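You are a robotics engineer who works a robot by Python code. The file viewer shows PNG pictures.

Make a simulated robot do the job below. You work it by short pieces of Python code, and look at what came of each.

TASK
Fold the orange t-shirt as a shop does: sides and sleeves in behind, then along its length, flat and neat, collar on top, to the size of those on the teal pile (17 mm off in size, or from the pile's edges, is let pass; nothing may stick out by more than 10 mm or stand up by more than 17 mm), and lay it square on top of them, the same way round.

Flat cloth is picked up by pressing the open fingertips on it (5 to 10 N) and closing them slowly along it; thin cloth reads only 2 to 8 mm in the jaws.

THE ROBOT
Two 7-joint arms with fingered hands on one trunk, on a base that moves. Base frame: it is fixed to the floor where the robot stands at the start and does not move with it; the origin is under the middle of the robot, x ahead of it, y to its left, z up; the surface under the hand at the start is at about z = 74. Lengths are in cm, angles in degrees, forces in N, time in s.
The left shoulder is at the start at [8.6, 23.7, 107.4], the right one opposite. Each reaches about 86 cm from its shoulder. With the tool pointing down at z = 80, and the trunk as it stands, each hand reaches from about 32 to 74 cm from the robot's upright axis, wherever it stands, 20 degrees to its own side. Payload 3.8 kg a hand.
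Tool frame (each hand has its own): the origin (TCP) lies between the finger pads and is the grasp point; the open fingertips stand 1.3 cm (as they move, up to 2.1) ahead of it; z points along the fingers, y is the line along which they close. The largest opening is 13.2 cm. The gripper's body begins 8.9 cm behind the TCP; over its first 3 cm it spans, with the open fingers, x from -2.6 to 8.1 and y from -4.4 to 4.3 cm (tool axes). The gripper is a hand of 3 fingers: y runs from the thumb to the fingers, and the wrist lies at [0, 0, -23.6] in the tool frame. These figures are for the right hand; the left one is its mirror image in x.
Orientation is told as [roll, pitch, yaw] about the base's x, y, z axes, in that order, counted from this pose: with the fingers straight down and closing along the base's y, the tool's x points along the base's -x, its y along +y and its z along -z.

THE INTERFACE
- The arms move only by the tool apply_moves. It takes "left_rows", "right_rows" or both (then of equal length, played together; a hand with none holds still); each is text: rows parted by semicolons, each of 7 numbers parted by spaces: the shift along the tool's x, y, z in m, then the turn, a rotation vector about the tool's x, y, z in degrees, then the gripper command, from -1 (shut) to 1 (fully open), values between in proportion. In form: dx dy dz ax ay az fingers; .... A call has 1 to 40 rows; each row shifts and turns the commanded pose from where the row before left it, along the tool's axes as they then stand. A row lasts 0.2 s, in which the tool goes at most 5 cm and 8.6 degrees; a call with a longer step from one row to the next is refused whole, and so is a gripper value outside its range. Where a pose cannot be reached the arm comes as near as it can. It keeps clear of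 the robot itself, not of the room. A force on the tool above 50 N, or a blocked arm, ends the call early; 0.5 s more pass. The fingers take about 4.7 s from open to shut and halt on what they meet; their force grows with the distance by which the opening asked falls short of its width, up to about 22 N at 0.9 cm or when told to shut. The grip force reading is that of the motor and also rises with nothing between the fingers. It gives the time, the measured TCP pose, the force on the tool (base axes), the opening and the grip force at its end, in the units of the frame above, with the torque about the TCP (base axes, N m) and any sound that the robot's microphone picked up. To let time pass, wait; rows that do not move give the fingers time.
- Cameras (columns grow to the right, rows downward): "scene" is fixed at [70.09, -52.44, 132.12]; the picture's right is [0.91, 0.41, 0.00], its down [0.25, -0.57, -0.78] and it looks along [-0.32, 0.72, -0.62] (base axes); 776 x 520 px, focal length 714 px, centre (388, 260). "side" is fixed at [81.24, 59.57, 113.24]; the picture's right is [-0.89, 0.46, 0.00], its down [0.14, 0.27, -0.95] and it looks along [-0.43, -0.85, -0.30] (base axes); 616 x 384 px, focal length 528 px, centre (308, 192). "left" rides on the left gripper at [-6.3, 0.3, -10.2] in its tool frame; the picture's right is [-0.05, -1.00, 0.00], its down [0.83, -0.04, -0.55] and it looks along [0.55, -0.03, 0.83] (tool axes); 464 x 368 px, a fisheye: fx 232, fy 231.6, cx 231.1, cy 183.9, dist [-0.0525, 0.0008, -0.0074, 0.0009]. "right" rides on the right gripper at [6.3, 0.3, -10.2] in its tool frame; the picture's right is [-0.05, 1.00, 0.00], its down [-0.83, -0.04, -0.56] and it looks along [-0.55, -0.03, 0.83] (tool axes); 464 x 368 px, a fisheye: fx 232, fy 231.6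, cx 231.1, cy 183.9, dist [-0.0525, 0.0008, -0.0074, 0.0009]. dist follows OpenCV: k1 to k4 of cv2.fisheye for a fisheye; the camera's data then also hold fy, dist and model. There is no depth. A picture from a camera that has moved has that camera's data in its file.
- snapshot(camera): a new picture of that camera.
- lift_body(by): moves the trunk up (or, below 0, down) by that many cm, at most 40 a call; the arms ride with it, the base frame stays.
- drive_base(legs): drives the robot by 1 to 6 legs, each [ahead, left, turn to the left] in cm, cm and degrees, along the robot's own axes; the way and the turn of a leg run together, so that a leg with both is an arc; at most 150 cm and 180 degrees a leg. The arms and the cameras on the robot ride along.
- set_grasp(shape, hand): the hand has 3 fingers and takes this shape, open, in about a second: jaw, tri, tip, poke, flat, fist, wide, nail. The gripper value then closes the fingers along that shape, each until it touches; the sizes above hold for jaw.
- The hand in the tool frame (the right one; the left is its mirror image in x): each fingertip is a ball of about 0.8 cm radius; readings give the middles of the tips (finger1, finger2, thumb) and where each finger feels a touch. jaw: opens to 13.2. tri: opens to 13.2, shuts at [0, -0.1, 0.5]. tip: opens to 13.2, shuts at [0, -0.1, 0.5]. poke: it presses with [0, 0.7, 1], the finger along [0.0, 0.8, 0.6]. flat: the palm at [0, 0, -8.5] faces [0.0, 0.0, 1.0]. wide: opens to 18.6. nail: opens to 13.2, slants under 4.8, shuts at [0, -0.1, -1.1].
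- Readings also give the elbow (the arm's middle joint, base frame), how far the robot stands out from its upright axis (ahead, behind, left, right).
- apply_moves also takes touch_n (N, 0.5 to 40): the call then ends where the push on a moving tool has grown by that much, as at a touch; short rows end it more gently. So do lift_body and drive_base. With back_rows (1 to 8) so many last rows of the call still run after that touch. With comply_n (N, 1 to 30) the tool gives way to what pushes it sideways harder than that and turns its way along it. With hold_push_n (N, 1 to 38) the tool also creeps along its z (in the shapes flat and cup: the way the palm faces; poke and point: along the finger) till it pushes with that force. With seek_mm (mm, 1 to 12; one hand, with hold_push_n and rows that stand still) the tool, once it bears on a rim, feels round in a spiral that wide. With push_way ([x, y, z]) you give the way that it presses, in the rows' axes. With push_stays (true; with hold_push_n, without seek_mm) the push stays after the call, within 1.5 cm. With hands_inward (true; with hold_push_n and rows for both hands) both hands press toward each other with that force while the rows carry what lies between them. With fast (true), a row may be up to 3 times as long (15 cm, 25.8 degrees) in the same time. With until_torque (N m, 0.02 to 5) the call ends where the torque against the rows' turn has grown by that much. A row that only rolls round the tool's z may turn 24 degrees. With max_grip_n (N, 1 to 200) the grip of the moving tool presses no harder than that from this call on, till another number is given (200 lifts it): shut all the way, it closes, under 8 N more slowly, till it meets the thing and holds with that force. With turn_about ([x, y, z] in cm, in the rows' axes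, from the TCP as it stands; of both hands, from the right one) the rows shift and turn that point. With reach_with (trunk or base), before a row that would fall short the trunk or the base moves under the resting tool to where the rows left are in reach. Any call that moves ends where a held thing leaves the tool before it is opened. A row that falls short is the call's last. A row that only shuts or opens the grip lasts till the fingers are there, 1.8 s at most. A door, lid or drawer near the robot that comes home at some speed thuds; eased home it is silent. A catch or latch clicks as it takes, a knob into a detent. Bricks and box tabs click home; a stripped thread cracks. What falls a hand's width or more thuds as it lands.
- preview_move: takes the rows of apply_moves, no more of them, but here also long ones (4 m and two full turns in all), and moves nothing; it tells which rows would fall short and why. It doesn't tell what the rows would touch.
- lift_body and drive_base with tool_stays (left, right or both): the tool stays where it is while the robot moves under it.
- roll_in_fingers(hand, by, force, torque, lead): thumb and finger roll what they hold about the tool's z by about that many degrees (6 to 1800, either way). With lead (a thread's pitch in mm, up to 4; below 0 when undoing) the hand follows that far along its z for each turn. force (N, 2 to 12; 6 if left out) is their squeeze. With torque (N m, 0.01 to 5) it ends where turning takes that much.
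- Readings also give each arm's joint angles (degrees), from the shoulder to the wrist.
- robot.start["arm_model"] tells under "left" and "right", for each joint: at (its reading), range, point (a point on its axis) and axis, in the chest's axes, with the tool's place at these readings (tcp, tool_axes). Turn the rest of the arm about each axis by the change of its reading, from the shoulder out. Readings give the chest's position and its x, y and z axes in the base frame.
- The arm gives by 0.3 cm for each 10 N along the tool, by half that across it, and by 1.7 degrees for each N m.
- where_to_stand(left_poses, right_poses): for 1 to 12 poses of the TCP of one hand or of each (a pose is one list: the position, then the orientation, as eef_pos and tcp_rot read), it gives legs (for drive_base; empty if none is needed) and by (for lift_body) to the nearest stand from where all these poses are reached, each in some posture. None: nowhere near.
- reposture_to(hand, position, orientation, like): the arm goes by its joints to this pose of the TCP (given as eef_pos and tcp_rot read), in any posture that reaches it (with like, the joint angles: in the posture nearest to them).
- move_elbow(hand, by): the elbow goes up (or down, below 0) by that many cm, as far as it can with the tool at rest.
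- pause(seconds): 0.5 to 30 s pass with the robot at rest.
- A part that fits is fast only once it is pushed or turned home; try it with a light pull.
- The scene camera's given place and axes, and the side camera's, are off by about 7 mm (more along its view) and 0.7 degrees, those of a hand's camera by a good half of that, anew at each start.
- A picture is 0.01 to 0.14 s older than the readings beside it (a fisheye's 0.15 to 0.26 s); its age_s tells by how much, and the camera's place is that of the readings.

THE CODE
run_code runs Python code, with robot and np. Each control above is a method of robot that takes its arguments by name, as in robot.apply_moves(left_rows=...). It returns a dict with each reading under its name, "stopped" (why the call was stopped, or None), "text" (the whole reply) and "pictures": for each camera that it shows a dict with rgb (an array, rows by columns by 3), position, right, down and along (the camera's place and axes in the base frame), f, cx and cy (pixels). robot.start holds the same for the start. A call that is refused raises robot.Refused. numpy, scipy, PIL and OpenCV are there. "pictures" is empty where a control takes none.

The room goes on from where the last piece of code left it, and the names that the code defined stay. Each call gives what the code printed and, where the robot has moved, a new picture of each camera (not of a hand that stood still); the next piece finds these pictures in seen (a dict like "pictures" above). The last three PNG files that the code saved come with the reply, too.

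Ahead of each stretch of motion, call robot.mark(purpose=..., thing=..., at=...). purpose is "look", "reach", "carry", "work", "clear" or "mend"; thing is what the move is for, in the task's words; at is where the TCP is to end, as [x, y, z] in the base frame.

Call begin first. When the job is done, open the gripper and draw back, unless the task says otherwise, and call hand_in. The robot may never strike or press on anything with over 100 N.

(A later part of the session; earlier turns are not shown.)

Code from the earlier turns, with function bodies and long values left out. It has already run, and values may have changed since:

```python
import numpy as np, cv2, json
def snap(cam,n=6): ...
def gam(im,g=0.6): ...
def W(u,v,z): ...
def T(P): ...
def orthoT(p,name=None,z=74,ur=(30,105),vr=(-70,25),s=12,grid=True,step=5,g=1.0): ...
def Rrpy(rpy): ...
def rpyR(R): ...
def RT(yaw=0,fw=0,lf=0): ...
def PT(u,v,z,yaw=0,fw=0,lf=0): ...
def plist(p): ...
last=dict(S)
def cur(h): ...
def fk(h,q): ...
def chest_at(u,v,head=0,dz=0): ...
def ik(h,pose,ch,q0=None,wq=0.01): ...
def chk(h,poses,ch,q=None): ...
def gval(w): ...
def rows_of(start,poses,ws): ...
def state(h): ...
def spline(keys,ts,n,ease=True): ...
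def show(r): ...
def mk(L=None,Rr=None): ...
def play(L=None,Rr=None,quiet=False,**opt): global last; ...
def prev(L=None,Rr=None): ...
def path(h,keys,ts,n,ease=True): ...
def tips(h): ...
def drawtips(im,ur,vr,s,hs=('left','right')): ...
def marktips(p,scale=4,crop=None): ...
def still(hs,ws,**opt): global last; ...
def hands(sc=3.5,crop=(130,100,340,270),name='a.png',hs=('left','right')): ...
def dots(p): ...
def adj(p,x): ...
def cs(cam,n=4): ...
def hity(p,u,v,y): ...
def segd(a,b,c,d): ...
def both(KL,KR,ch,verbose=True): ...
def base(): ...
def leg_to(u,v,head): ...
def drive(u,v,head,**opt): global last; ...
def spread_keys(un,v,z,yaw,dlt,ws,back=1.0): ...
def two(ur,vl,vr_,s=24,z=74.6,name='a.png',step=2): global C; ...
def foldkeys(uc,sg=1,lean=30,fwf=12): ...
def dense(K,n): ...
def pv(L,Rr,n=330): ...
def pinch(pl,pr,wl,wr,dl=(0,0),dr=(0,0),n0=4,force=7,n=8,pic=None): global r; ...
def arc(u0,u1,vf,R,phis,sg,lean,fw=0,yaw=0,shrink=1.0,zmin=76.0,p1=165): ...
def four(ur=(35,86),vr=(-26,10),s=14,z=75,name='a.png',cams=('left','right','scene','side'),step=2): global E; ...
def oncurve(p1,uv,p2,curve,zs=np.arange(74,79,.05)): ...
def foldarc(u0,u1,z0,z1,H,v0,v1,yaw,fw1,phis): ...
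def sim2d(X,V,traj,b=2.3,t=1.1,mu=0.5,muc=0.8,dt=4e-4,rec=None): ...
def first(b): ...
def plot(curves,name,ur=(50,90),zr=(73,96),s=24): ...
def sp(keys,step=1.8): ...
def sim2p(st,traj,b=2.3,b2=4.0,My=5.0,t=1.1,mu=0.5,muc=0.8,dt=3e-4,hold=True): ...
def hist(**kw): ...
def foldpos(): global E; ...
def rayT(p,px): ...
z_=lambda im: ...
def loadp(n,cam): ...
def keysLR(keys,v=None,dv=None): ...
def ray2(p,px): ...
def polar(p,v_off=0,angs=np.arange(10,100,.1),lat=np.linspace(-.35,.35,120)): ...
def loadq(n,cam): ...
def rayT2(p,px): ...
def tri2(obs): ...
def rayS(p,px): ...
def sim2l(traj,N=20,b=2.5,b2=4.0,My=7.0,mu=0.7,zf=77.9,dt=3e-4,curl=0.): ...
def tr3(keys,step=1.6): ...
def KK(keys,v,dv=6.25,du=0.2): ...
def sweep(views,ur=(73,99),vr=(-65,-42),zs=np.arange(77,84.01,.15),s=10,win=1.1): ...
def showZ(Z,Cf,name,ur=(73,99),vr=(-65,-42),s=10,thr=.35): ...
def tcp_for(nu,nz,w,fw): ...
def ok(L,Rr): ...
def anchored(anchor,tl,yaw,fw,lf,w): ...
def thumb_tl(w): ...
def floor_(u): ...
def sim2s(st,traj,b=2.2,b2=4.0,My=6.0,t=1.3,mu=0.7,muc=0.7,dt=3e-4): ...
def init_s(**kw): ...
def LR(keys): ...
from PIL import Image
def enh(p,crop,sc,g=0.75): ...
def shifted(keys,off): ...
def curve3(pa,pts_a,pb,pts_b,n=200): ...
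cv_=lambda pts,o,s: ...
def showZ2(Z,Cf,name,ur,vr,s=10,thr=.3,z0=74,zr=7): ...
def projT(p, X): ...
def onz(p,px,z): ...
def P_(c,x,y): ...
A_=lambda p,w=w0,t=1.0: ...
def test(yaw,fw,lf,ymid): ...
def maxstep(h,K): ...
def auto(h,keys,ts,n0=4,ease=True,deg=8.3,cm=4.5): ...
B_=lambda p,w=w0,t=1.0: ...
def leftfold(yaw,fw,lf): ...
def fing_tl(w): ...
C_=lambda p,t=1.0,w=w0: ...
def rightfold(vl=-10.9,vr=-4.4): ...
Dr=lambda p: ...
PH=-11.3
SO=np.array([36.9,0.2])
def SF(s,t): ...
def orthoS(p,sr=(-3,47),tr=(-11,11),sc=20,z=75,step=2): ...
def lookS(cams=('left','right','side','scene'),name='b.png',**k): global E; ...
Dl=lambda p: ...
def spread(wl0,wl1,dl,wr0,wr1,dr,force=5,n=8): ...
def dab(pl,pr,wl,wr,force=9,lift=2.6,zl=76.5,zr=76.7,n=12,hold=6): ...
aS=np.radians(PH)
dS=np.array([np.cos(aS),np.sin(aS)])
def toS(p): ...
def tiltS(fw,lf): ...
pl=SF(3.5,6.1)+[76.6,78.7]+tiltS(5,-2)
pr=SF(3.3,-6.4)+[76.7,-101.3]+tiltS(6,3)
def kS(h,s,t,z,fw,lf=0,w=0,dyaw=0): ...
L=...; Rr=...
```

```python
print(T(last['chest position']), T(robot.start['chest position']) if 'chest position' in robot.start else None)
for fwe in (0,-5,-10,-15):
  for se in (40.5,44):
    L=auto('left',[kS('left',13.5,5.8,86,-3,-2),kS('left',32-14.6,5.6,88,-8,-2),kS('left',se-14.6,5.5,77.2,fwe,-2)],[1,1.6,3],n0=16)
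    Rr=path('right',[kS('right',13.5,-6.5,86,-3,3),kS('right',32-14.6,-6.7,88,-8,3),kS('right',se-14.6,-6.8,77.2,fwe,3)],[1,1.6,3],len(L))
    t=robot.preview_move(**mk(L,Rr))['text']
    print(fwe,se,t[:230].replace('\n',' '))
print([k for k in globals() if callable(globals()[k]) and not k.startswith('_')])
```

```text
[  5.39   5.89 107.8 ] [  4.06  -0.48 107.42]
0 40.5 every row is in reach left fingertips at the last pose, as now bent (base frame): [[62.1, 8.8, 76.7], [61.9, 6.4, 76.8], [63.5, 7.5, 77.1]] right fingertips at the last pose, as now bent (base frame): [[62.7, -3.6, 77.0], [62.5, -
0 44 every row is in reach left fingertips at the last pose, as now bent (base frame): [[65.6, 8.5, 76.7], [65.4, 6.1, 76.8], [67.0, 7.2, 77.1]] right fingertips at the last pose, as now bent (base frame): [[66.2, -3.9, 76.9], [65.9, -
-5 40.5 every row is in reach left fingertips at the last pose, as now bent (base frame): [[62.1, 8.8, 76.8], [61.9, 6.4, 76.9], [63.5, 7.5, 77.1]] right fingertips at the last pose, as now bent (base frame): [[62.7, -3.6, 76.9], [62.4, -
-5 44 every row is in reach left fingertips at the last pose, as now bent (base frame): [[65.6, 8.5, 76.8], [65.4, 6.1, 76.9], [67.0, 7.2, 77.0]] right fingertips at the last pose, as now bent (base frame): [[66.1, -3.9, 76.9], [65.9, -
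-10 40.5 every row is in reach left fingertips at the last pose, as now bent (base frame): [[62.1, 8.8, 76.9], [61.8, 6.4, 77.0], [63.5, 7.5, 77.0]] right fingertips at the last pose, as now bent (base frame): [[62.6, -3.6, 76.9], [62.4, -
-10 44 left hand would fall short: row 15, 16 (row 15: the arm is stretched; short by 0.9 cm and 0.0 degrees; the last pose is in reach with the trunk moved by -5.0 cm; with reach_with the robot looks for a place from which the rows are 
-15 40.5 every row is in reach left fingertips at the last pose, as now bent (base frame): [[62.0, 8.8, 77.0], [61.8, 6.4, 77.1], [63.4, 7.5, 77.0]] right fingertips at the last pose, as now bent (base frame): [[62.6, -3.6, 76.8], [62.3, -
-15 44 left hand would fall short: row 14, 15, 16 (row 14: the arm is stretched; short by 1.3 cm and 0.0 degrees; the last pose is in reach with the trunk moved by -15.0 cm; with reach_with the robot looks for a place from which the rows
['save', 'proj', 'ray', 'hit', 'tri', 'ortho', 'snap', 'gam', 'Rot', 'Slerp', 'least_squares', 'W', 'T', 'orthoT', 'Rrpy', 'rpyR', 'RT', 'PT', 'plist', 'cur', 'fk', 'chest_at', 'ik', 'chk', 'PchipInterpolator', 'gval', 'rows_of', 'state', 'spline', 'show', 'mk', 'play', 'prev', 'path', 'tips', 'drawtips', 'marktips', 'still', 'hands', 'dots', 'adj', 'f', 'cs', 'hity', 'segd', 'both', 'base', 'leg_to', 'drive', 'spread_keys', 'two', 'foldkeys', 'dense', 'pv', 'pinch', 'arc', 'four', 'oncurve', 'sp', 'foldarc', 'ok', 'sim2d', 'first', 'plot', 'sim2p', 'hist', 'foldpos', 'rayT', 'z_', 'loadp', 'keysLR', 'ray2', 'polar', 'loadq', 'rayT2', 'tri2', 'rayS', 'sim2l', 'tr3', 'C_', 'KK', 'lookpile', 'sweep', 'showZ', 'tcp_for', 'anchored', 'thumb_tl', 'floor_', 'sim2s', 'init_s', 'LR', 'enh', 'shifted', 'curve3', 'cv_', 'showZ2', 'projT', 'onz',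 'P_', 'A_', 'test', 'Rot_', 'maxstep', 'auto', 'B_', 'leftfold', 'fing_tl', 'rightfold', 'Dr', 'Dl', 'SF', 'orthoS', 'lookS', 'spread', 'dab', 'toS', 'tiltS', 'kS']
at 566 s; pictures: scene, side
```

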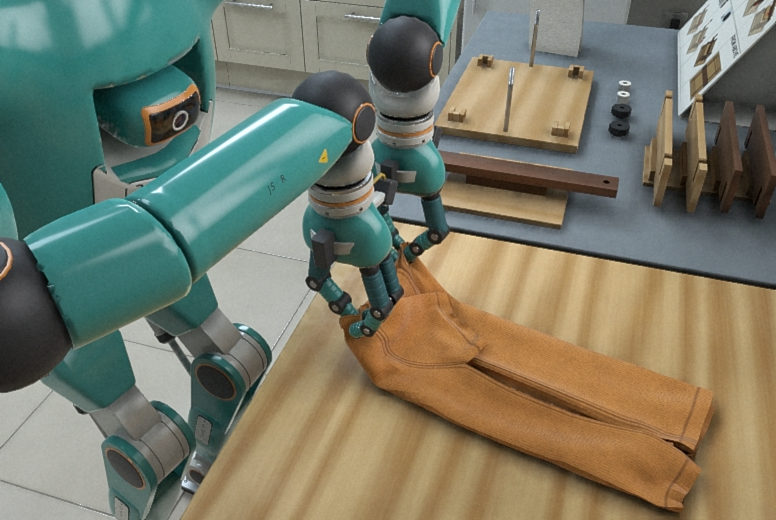

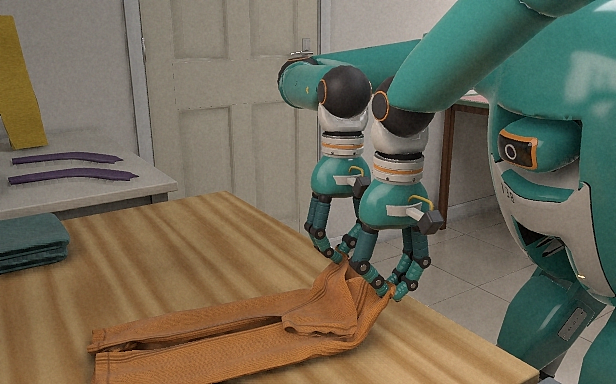

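```python
L=path('left',[kS('left',10,5.9,84,-2,-2),kS('left',13.5,5.8,86,-6,-2)],[1,2],6)
Rr=path('right',[kS('right',10,-6.4,84,-2,3),kS('right',13.5,-6.5,86,-6,3)],[1,2],6)
print(ok(L,Rr))
play(L,Rr)
b=base(); tg=b[:2]+14.5*dS
drive(tg[0],tg[1],b[2])
print(toS(state('left')).round(2),toS(state('right')).round(2))
E={c:cs(c,4) for c in ('scene','side')}
Image.fromarray(np.hstack([np.array(enh(E['scene'],(330,220,740,520),2.2)),np.array(enh(E['side'],(60,164,420,384),3))])).save('b.png')
```

```text
True
t 567.3 stopped None
  left [51.2  3.3 86.  78.8 -6.5 -1.1] w 0.81 gf 21.9 F [-0.2, 0.1, -0.9] q [136, 48, -112, 95, -59, 65, 61]
  right [  48.9   -8.9   86.  -101.5   -5.3    4.1] w 0.72 gf 21.8 F [0.0, 0.3, 0.3] q [102, 46, -61, 95, 92, -97, 71]
   > stops so far: 2
leg [14.5 -0.   0. ]
t 571.8 stopped stopped in leg 1: the robot was blocked (the scanner: something stands in the base's way); the commanded pose is now the measured one
  left [59.2  1.6 86.  78.8 -6.4 -1.1] w 0.81 gf 22.1 F [0.0, -0.3, -0.7] q [136, 48, -112, 95, -59, 65, 62]
  right [  56.8  -10.5   86.  -101.6   -5.2    4.1] w 0.72 gf 21.7 F [-0.1, 0.4, 0.2] q [102, 46, -61, 95, 92, -97, 71]
   > stops so far: 3
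   > stopped in leg 1: the robot was blocked (the scanner: something stands in the base's way); the commanded pose is now the measured one
  base [  9.41   5.07 -11.1 ] chest [ 13.35   4.24 107.81]
[21.57  5.75 85.98 78.78 -6.43 -1.07  0.  ] [  21.65   -6.61   86.03 -101.65   -5.17    4.13    0.  ]
at 572 s; pictures: scene, right, left, side, b.png
```

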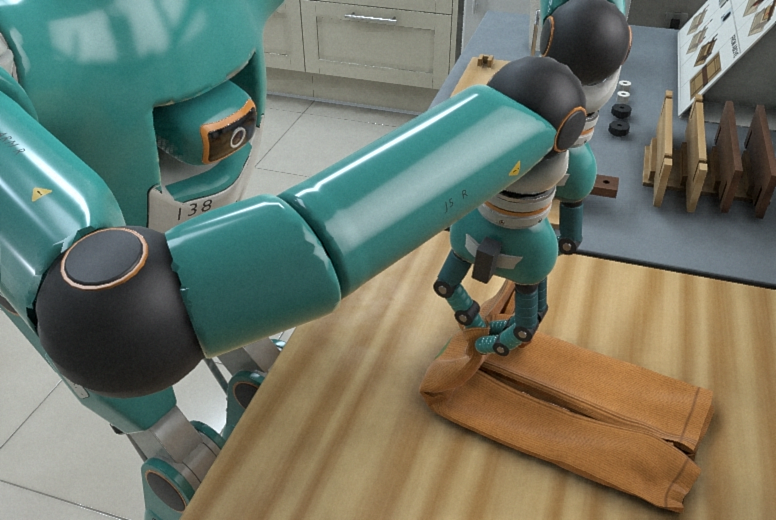

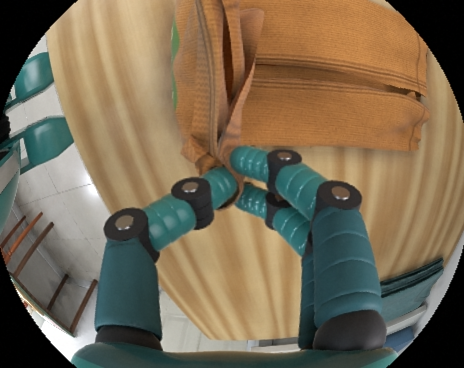

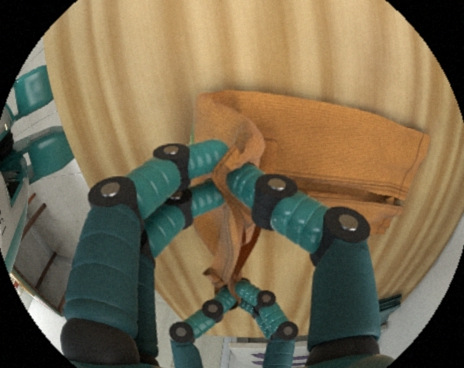

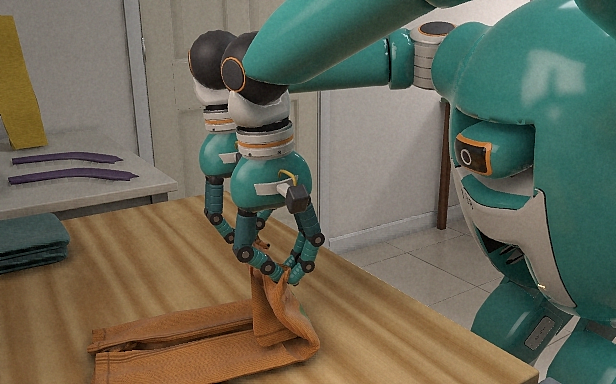

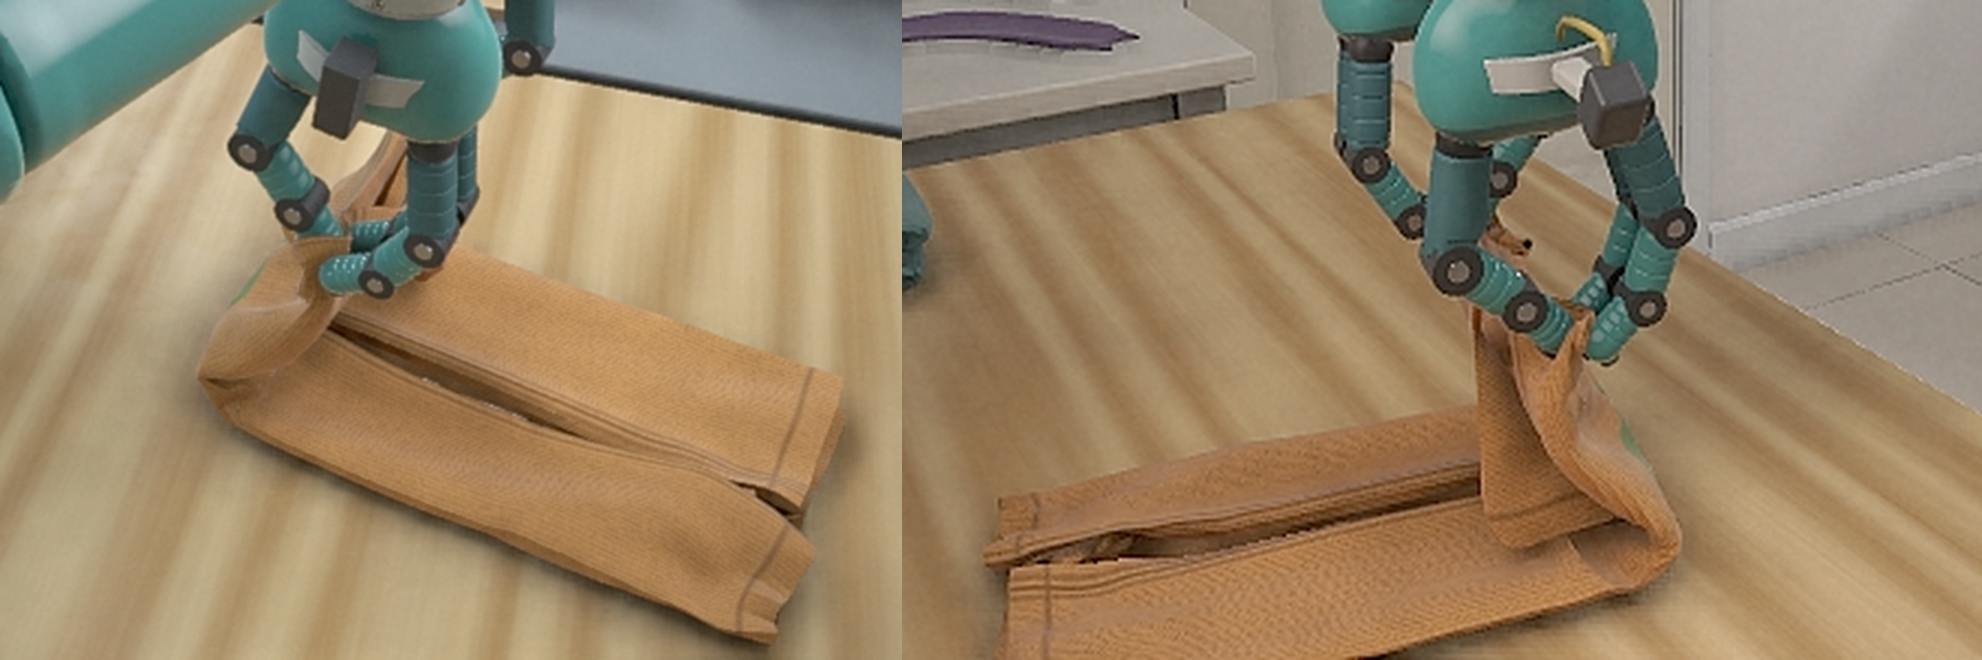

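```python
for fwe in (5,0,-5):
  for se in (39.5,41,44):
    L=auto('left',[kS('left',31,5.6,88,-3,-2),kS('left',se,5.5,77.2,fwe,-2)],[1,2.3],n0=12)
    Rr=path('right',[kS('right',31,-6.7,88,-3,3),kS('right',se,-6.8,77.2,fwe,3)],[1,2.3],len(L))
    t=robot.preview_move(**mk(L,Rr))['text']
    print(fwe,se,t[:200].replace('\n',' '))
lookS(sr=(10,50),tr=(-13,13),sc=15,z=75.5,step=2)
print(last['text'])
```

```text
5 39.5 every row is in reach left fingertips at the last pose, as now bent (base frame): [[75.6, 7.7, 76.7], [75.4, 5.3, 76.8], [77.0, 6.4, 77.3]] right fingertips at the last pose, as now bent (base frame):
5 41 every row is in reach left fingertips at the last pose, as now bent (base frame): [[77.1, 7.6, 76.7], [76.9, 5.2, 76.8], [78.5, 6.3, 77.3]] right fingertips at the last pose, as now bent (base frame):
5 44 left hand would fall short: row 11, 12 (row 11: the arm is stretched; short by 2.0 cm and 1.0 degrees; the last pose is in reach with the trunk moved by -5.0 cm; with reach_with the robot looks for a 
0 39.5 every row is in reach left fingertips at the last pose, as now bent (base frame): [[75.6, 7.7, 76.8], [75.4, 5.3, 76.9], [77.0, 6.4, 77.2]] right fingertips at the last pose, as now bent (base frame):
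0 41 left hand would fall short: row 12 (row 12: the arm is stretched; short by 1.0 cm and 0.0 degrees; the last pose is in reach with the trunk moved by -5.0 cm; with reach_with the robot looks for a plac
0 44 left hand would fall short: row 10, 11, 12 (row 10: the arm is stretched; short by 2.2 cm and 0.0 degrees; the last pose is in reach with the trunk moved by -20.0 cm; with reach_with the robot looks f
-5 39.5 left hand would fall short: row 11, 12 (row 11: the arm is stretched; short by 0.9 cm and 0.0 degrees; the last pose is in reach with the trunk moved by -5.0 cm; with reach_with the robot looks for a 
-5 41 left hand would fall short: row 10, 11, 12 (row 10: the arm is stretched; short by 1.1 cm and 0.0 degrees; the last pose is in reach with the trunk moved by -15.0 cm; with reach_with the robot looks f
-5 44 left hand would fall short: row 9, 10, 11, 12 (row 9: the arm is stretched; short by 0.5 cm and 0.0 degrees; no clear posture reaches the last pose from here; it does with the base 10.0 cm ahead and 0
clock: 571.8
left_eef_pos: [58.63, 8.2, 85.98]
left_tcp_rot: [6.1, 2.3, 85.3]
left_force: [0.0, -0.3, -0.7]
left_torque: [-0.01, 0.03, -0.01]
left_gripper_width: 0.81
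left_grip_force: 22.1
left_shape: jaw
left_fingertips: [[-1.18, 0.93, 0.37], [1.15, 0.88, 0.33], [-0.08, -0.59, -0.06]]
left_joint angles: [136.4, 48.2, -111.6, 95.2, -58.8, 65.2, 61.5]
left_elbow: [49.0, 33.6, 121.19]
right_eef_pos: [57.65, -4.12, 86.03]
right_tcp_rot: [-5.9, 3.0, -95.4]
right_force: [-0.1, 0.4, 0.2]
right_torque: [-0.01, -0.03, 0.0]
right_gripper_width: 0.72
right_grip_force: 21.7
right_shape: jaw
right_fingertips: [[1.13, 0.72, 0.27], [-1.24, 0.63, 0.35], [0.07, -0.6, 0.14]]
right_joint angles: [102.2, 45.9, -61.4, 94.8, 91.8, -97.3, 71.3]
right_elbow: [44.9, -31.11, 105.51]
trunk travel left (down, up): [-37.9, 10.3]
robot x, y, heading: [8.79, 6.09, -4.7]
stands out: [57.0, 28.0, 38.0, 40.0]
chest position: [12.79, 5.7, 107.81]
chest axes: [[0.8925, -0.0769, -0.4445], [0.0859, 0.9963, 0.0], [0.4429, -0.0382, 0.8958]]
stops so far: 3
stopped in leg 1: the robot was blocked (the scanner: something stands in the base's way); the commanded pose is now the measured one
at 572 s; pictures: scene, side, b.png
```

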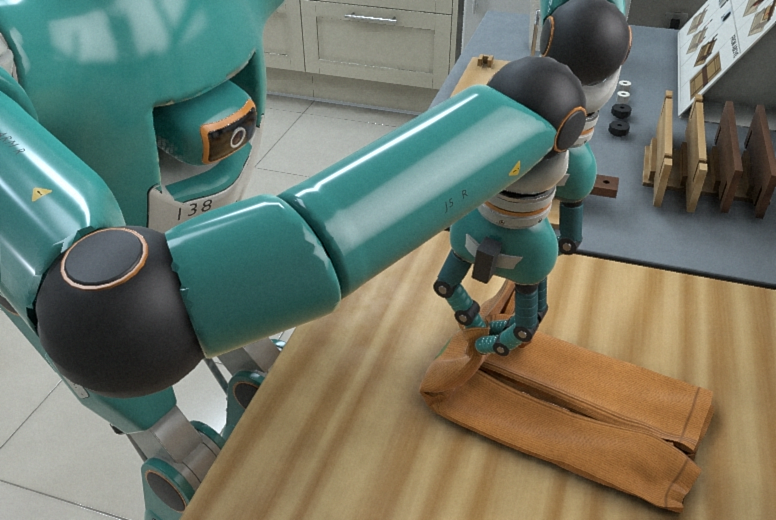

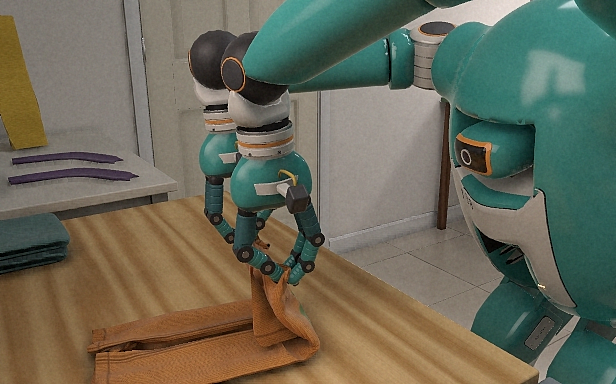

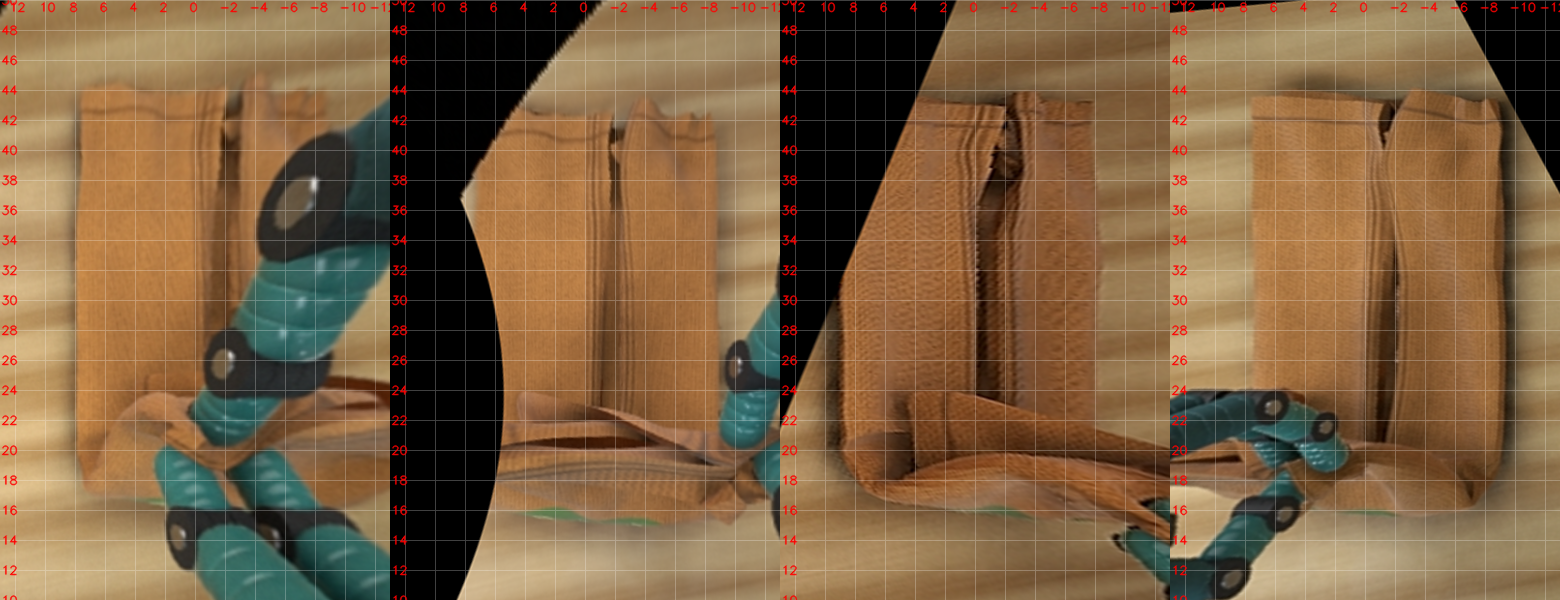

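```python
L=path('left',[kS('left',27,5.6,87.8,-5,-2),kS('left',33,5.5,88,-4,-2)],[1,2],10)
Rr=path('right',[kS('right',27,-6.7,87.8,-5,3),kS('right',33,-6.8,88,-4,3)],[1,2],10)
print(ok(L,Rr))
play(L,Rr)
lookS(sr=(10,50),tr=(-13,13),sc=15,z=75.5,step=2)
Image.fromarray(np.hstack([np.array(enh(E['scene'],(400,220,740,520),2.2)),np.array(enh(E['side'],(60,164,360,384),3))])).save('c.png')
```

```text
True
t 574.7 stopped None
  left [70.3 -0.8 88.  78.8 -4.  -1.1] w 0.81 gf 22.1 F [0.1, -0.5, -1.0] q [131, 38, -108, 62, -56, 77, 44]
  right [  67.9  -12.9   88.  -101.1   -3.5    3.6] w 0.72 gf 22.0 F [-0.1, 0.6, 0.2] q [110, 36, -62, 61, 88, -99, 49]
   > stops so far: 3
at 575 s; pictures: scene, right, left, side, b.png, c.png
```

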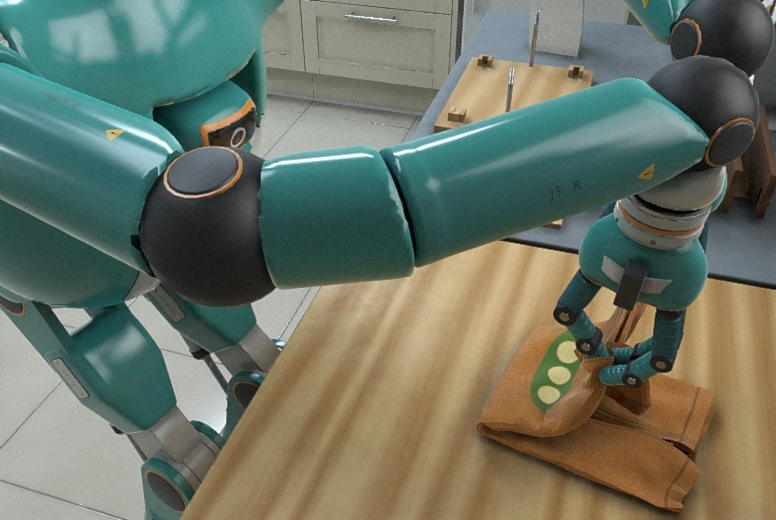

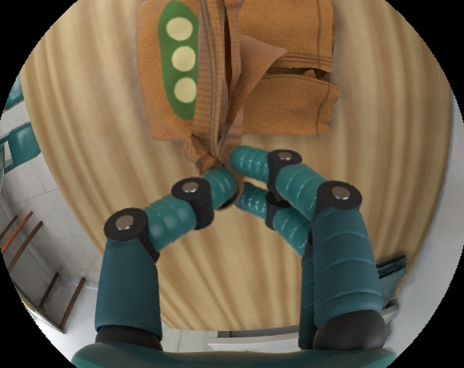

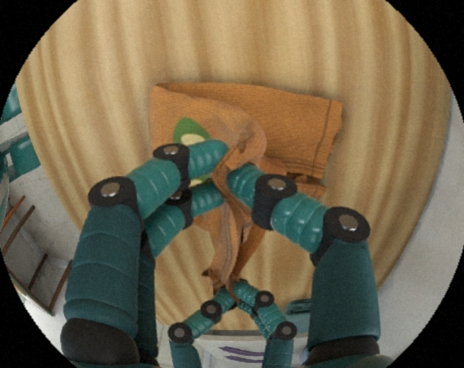

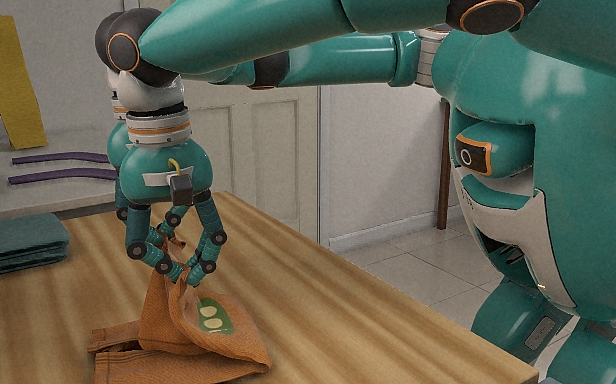

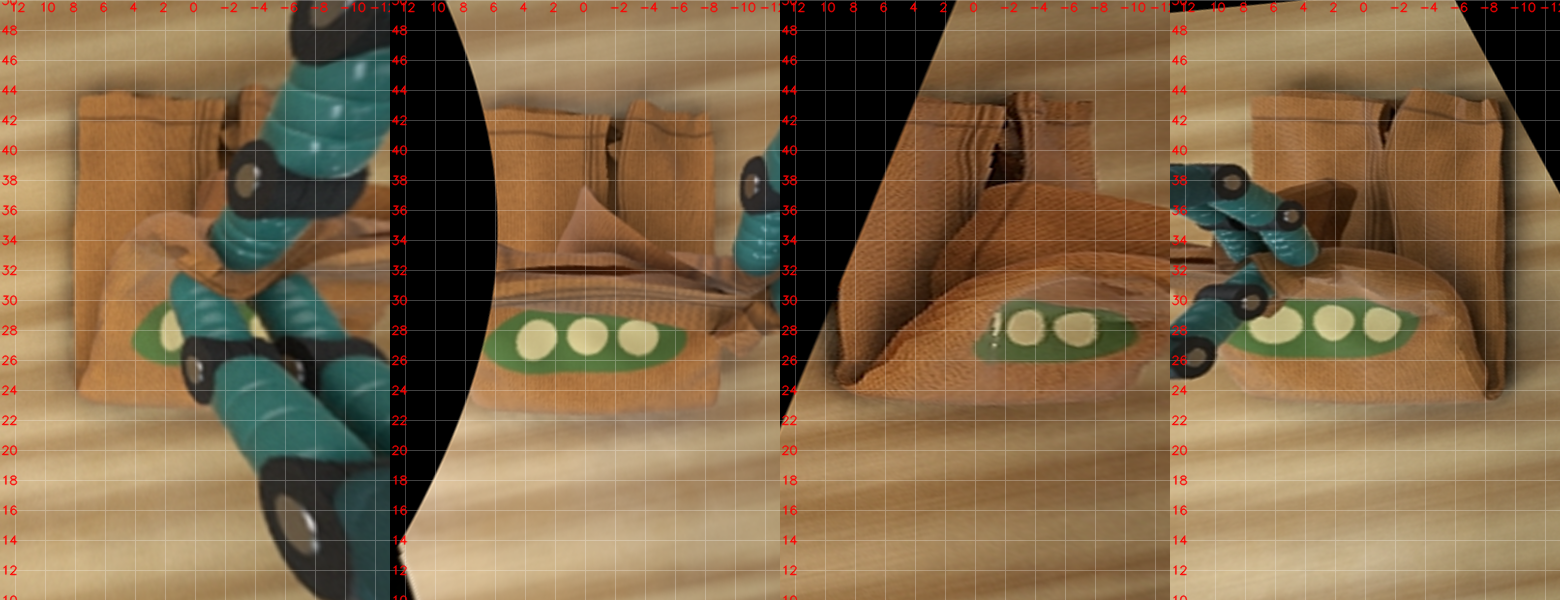

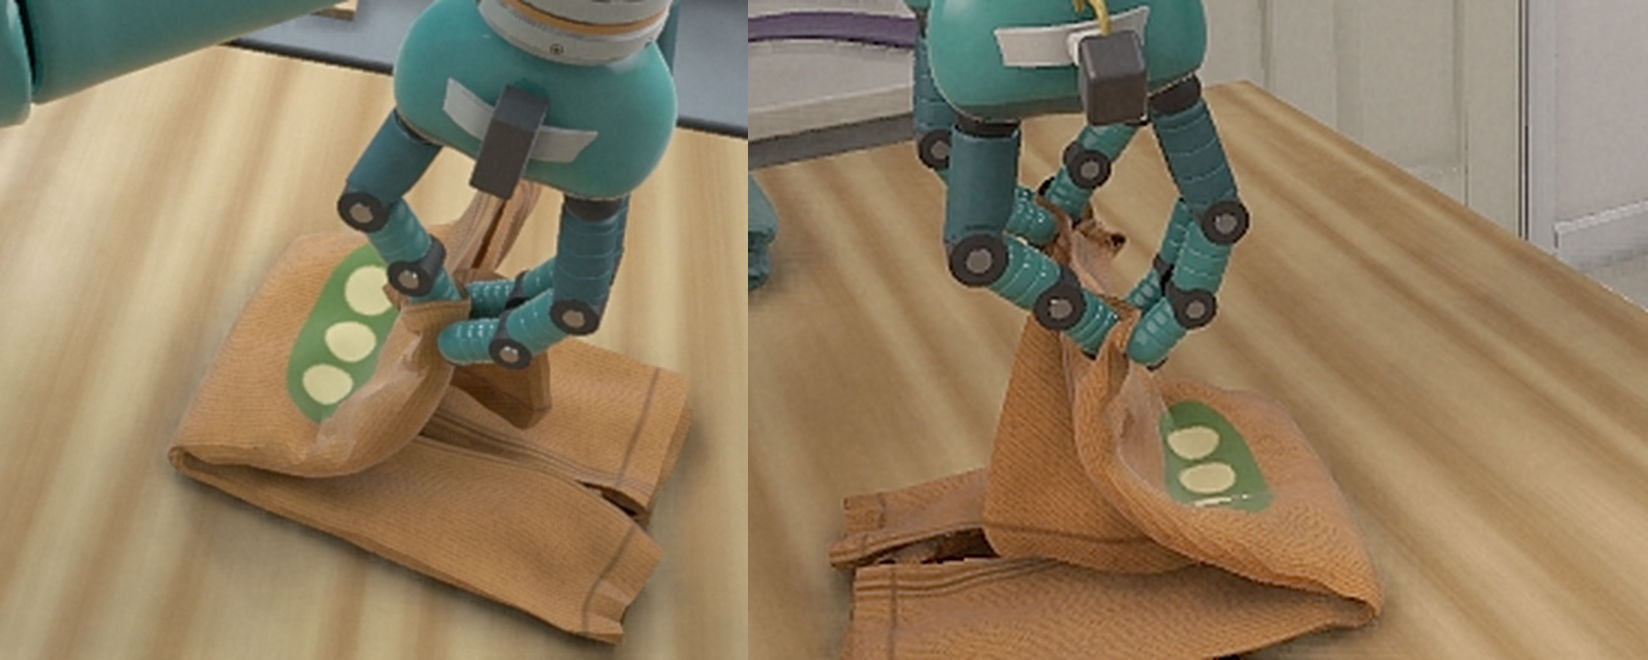

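```python
L=path('left',[kS('left',35.6,4.6,84.6,-1,-2),kS('left',38.2,4.2,80.8,0,-2)],[1,2],9)
Rr=path('right',[kS('right',35.6,-7.7,84.6,-1,3),kS('right',38.2,-8.1,80.8,0,3)],[1,2],9)
print(ok(L,Rr))
play(L,Rr)
lookS(sr=(18,52),tr=(-13,13),sc=15,z=75.5,step=2)
Image.fromarray(np.hstack([np.array(enh(E['scene'],(440,280,760,520),2.5)),np.array(enh(E['side'],(60,234,300,384),4))])).save('c.png')
```

```text
True
t 579.9 stopped None
  left [75.1 -3.2 80.8 78.6 -0.7 -1.9] w 0.81 gf 22.3 F [0.2, -0.4, -0.5] q [121, 25, -107, 40, -59, 74, 34]
  right [  72.8  -15.2   80.8 -101.6    0.9    2.8] w 0.72 gf 22.0 F [0.3, 0.7, 0.4] q [106, 30, -64, 46, 81, -89, 38]
   > stops so far: 3
at 580 s; pictures: scene, right, left, side, b.png, c.png
```

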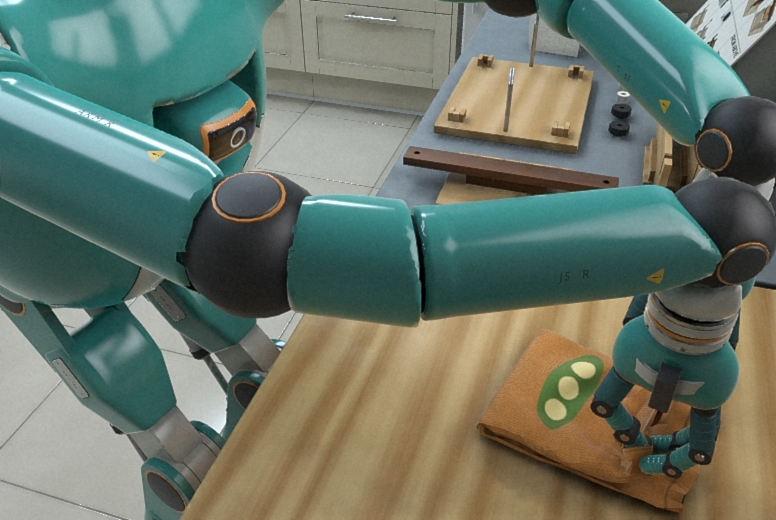

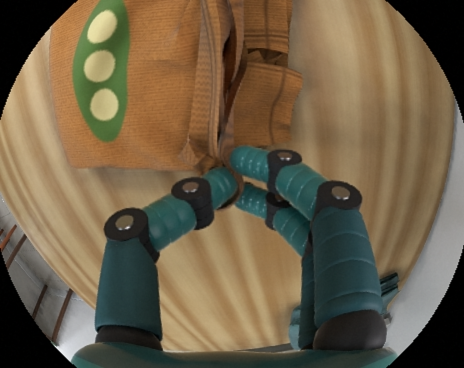

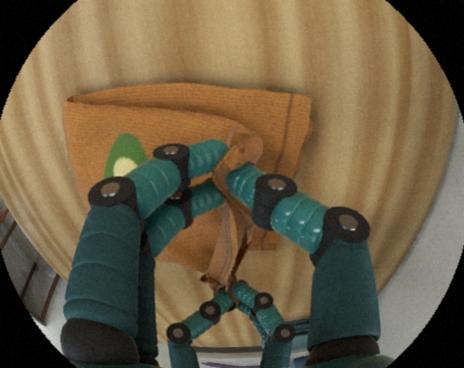

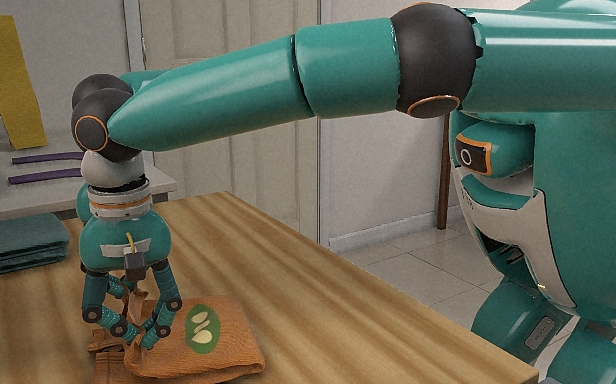

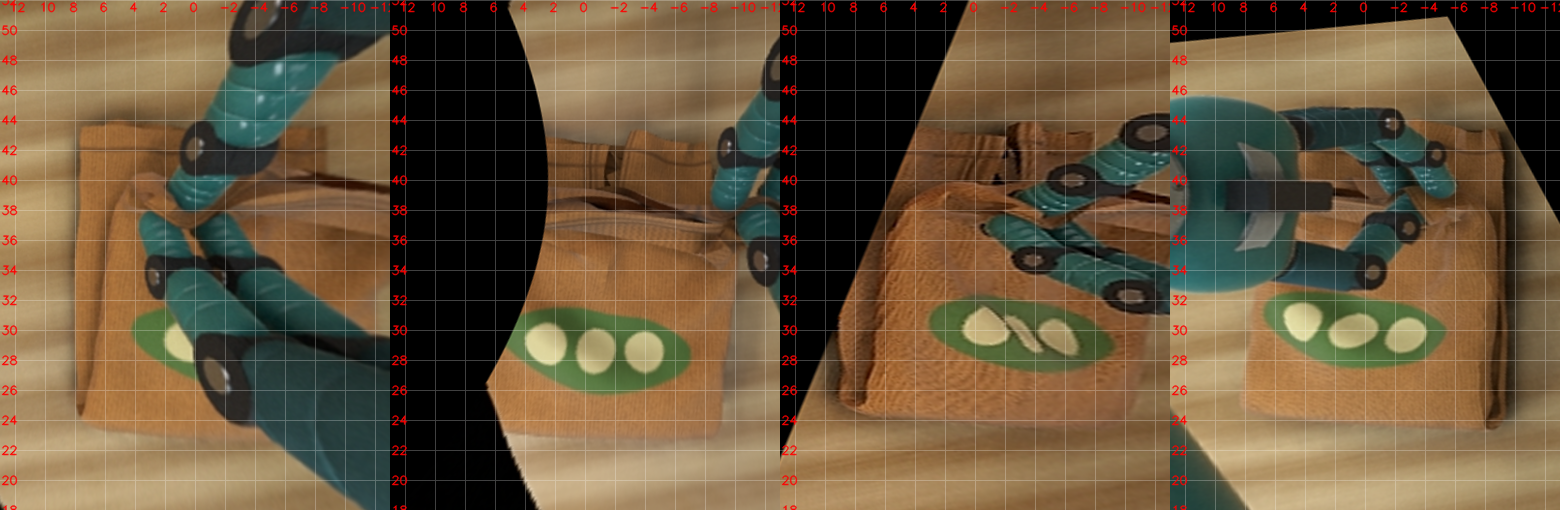

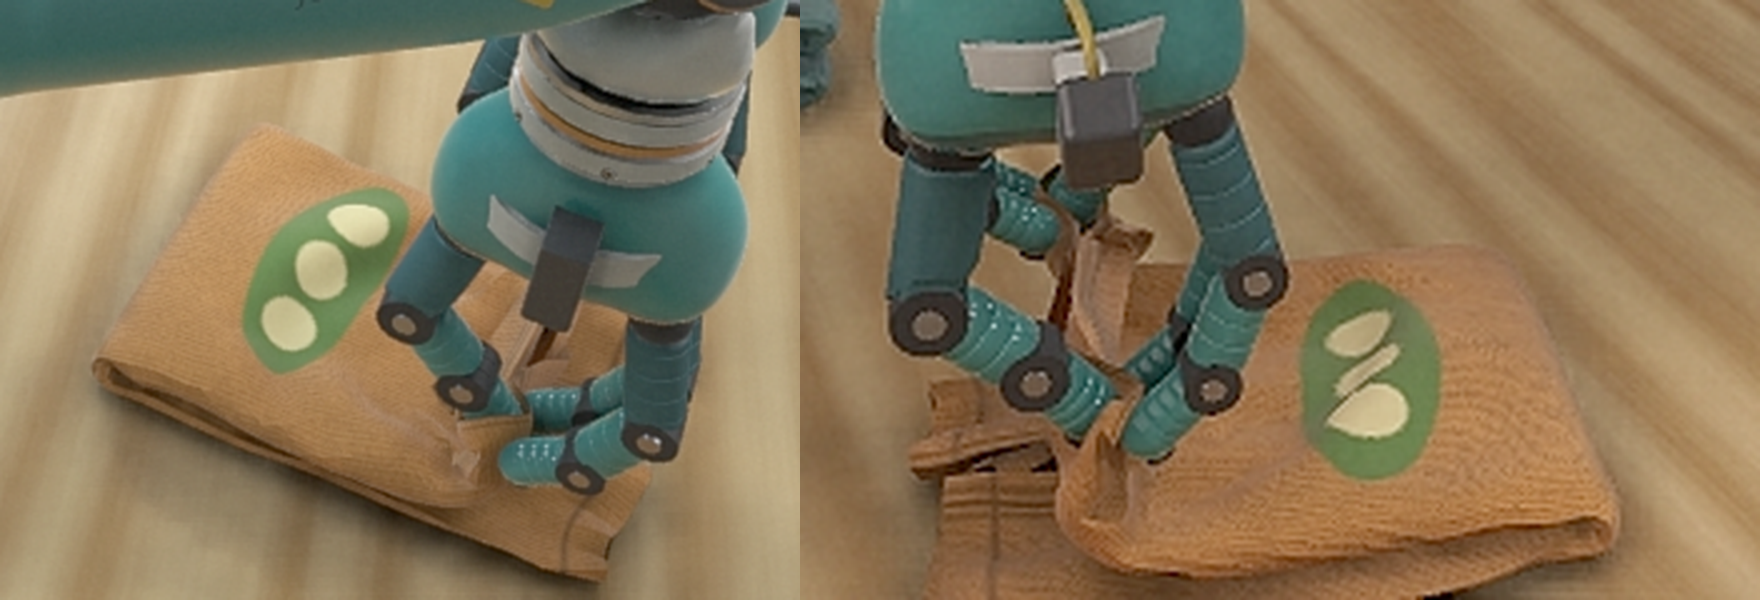

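```python
E={c:cs(c,8) for c in ('left','right','side','scene')}
Image.fromarray(np.hstack([np.array(enh(E['scene'],(460,320,720,520),3.5,g=1.0)),np.array(enh(E['side'],(80,274,280,374),7,g=.8))])).save('c.png')
Image.fromarray(np.hstack([np.array(enh(E['left'],(50,60,330,290),3.2,g=1.0)),np.array(enh(E['right'],(30,0,310,230),3.2,g=1))])).save('a.png')
```

```text
at 580 s; pictures: a.png
```

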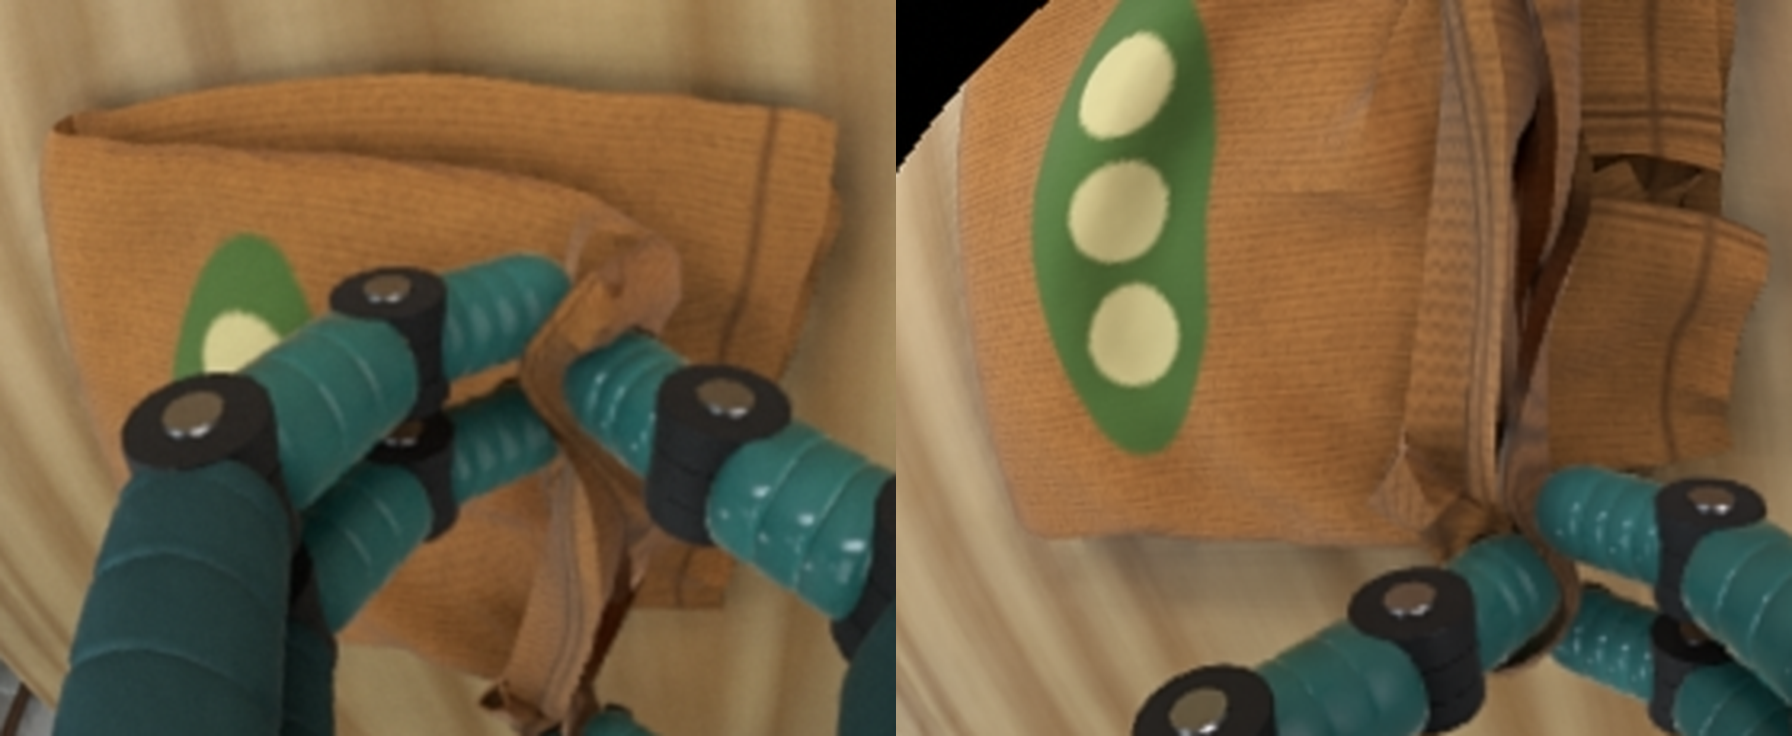

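View c.png

```text
The path c.png is not an absolute path, it should start with `/`. Maybe you meant /c.png?
```

```python
import os
print(os.getcwd())
from scipy import ndimage as ndi
def peas(p,box,thr=None):
    a=np.asarray(p['rgb']).astype(float); x0,y0,x1,y1=box; b=a[y0:y1,x0:x1]
    m=(b[...,1]>0.88*b[...,0])&(b[...,0]>0.9*b[...,1])&(b[...,1]>1.15*b[...,2])
    g=(b[...,1]>1.05*b[...,0]); hull=np.zeros(g.shape,np.uint8)
    lab,n=ndi.label(ndi.binary_closing(g,iterations=2)); k=np.argmax(np.bincount(lab.ravel())[1:])+1
    pts=np.argwhere(lab==k)[:,::-1].astype(np.int32); cv2.fillConvexPoly(hull,cv2.convexHull(pts),1)
    m=m&(ndi.binary_erosion(hull>0,iterations=1))
    lab,n=ndi.label(m); sz=np.bincount(lab.ravel())[1:]; idx=np.argsort(-sz)[:3]+1
    c=[np.array(ndi.center_of_mass(lab==i))[::-1]+[x0,y0] for i in idx]
    return sorted(c,key=lambda q:q[1])
ps=peas(E['scene'],(520,340,620,440)); pr_=peas(E['right'],(60,0,150,150)); pd=peas(E['side'],(175,295,230,360))[::-1]
print(ps,pr_,pd)
for i in range(3):
    for obs in ([(E['scene'],ps[i]),(E['side'],pd[i])],[(E['scene'],ps[i]),(E['right'],pr_[i])]):
        x,e=tri2(obs); print(i,toS(x).round(1),e)
Image.fromarray(np.array(enh(E['side'],(80,274,280,384),7,g=.8))).save('c.png')
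```

```text
/workdir/runs/start0
[array([583.65, 369.07]), array([568.06, 387.52]), array([554.86, 409.05])] [array([101.92,  26.8 ]), array([99.19, 65.67]), array([103.79, 104.34])] [array([201.43, 328.13]), array([216., 317.]), array([214., 315.])]
0 [30.8  1.6 78.1] [0.2, 0.2]
0 [30.9  1.6 78.2] [0.13, 0.13]
1 [29.1 -0.9 77.6] [1.02, 1.02]
1 [30.1 -1.  77.5] [0.15, 0.15]
2 [28.8 -3.4 76.5] [0.92, 0.92]
2 [29.6 -3.9 76.9] [0.18, 0.18]
at 580 s; pictures: c.png
```

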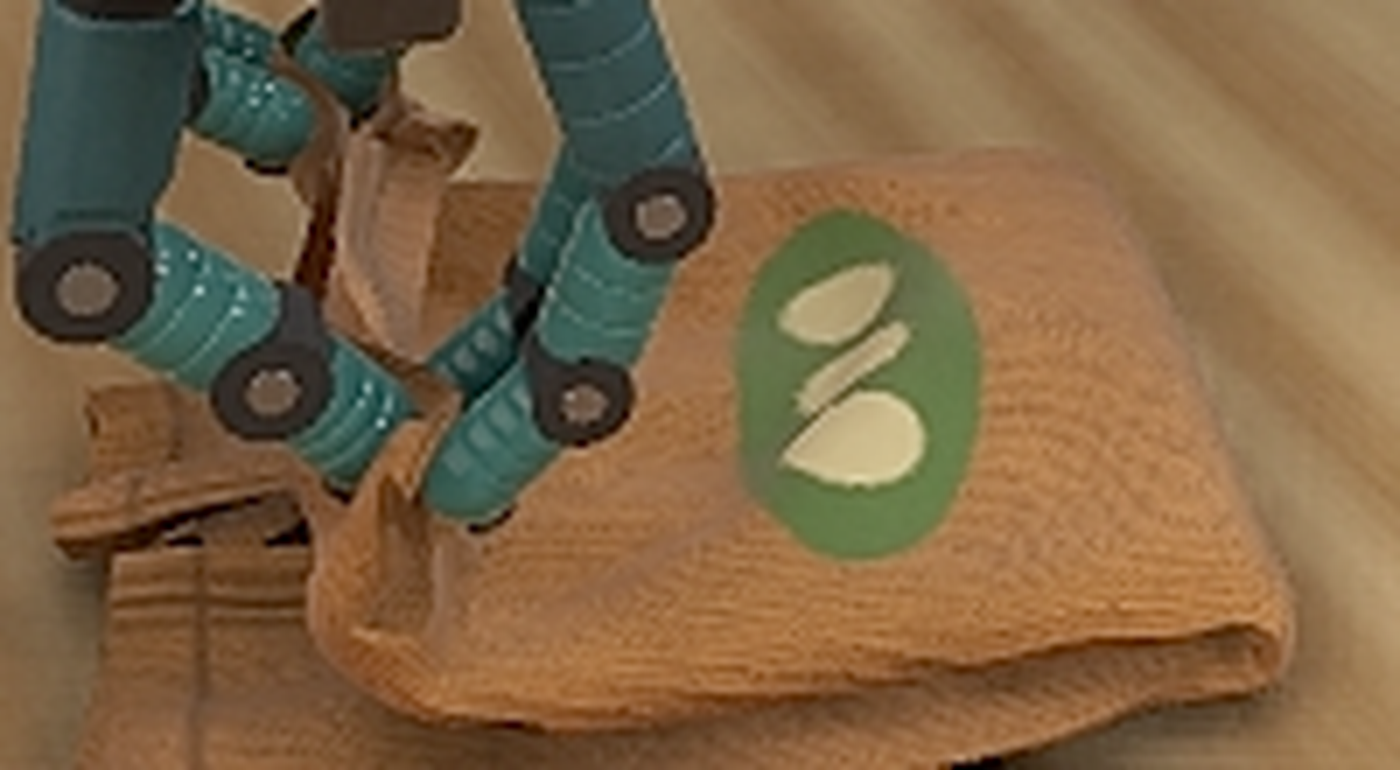

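```python
robot.mark(purpose="mend",thing="orange t-shirt (sleeve inside the length fold)",at=[float(x) for x in W(*SF(30.5,2),90.3)])
L=path('left',[kS('left',35.6,5.0,84.6,-1,-4),kS('left',33,5.8,87.8,-2,-9),kS('left',30.5,6.2,90.3,-2,-14)],[1,2,3],12)
Rr=path('right',[kS('right',35.6,-7.0,84.6,-1,6),kS('right',33,-4.8,87.8,-2,14),kS('right',30.0,-1.8,90.0,-2,23)],[1,2,3],12)
t=robot.preview_move(**mk(L,Rr))['text']; print(t[:400])
if 'every row' in t:
    play(L,Rr)
    lookS(sr=(18,52),tr=(-13,13),sc=15,z=75.5,step=2)
    Image.fromarray(np.hstack([np.array(enh(E['scene'],(440,240,760,520),2.5)),np.array(enh(E['side'],(60,209,320,384),4))])).save('c.png')
```

```text
every row is in reach
left fingertips at the last pose, as now bent (base frame): [[66.7, 9.0, 89.6], [66.5, 6.7, 90.2], [68.1, 7.8, 90.2]]
right fingertips at the last pose, as now bent (base frame): [[67.2, 1.1, 90.3], [67.0, -1.1, 89.3], [65.8, 0.0, 90.0]]
t 582.7 stopped None
  left [ 68.    0.3  90.3  78.5  -4.8 -13.5] w 0.81 gf 22.7 F [0.0, -0.1, -0.7] q [131, 51, -104, 78, -54, 67, 44]
  right [  65.9   -7.4   90.2 -101.2    2.3   23.4] w 0.72 gf 21.7 F [0.2, 0.4, 0.4] q [101, 42, -52, 78, 94, -87, 56]
   > stops so far: 3
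at 583 s; pictures: scene, right, left, side, b.png, c.png
```

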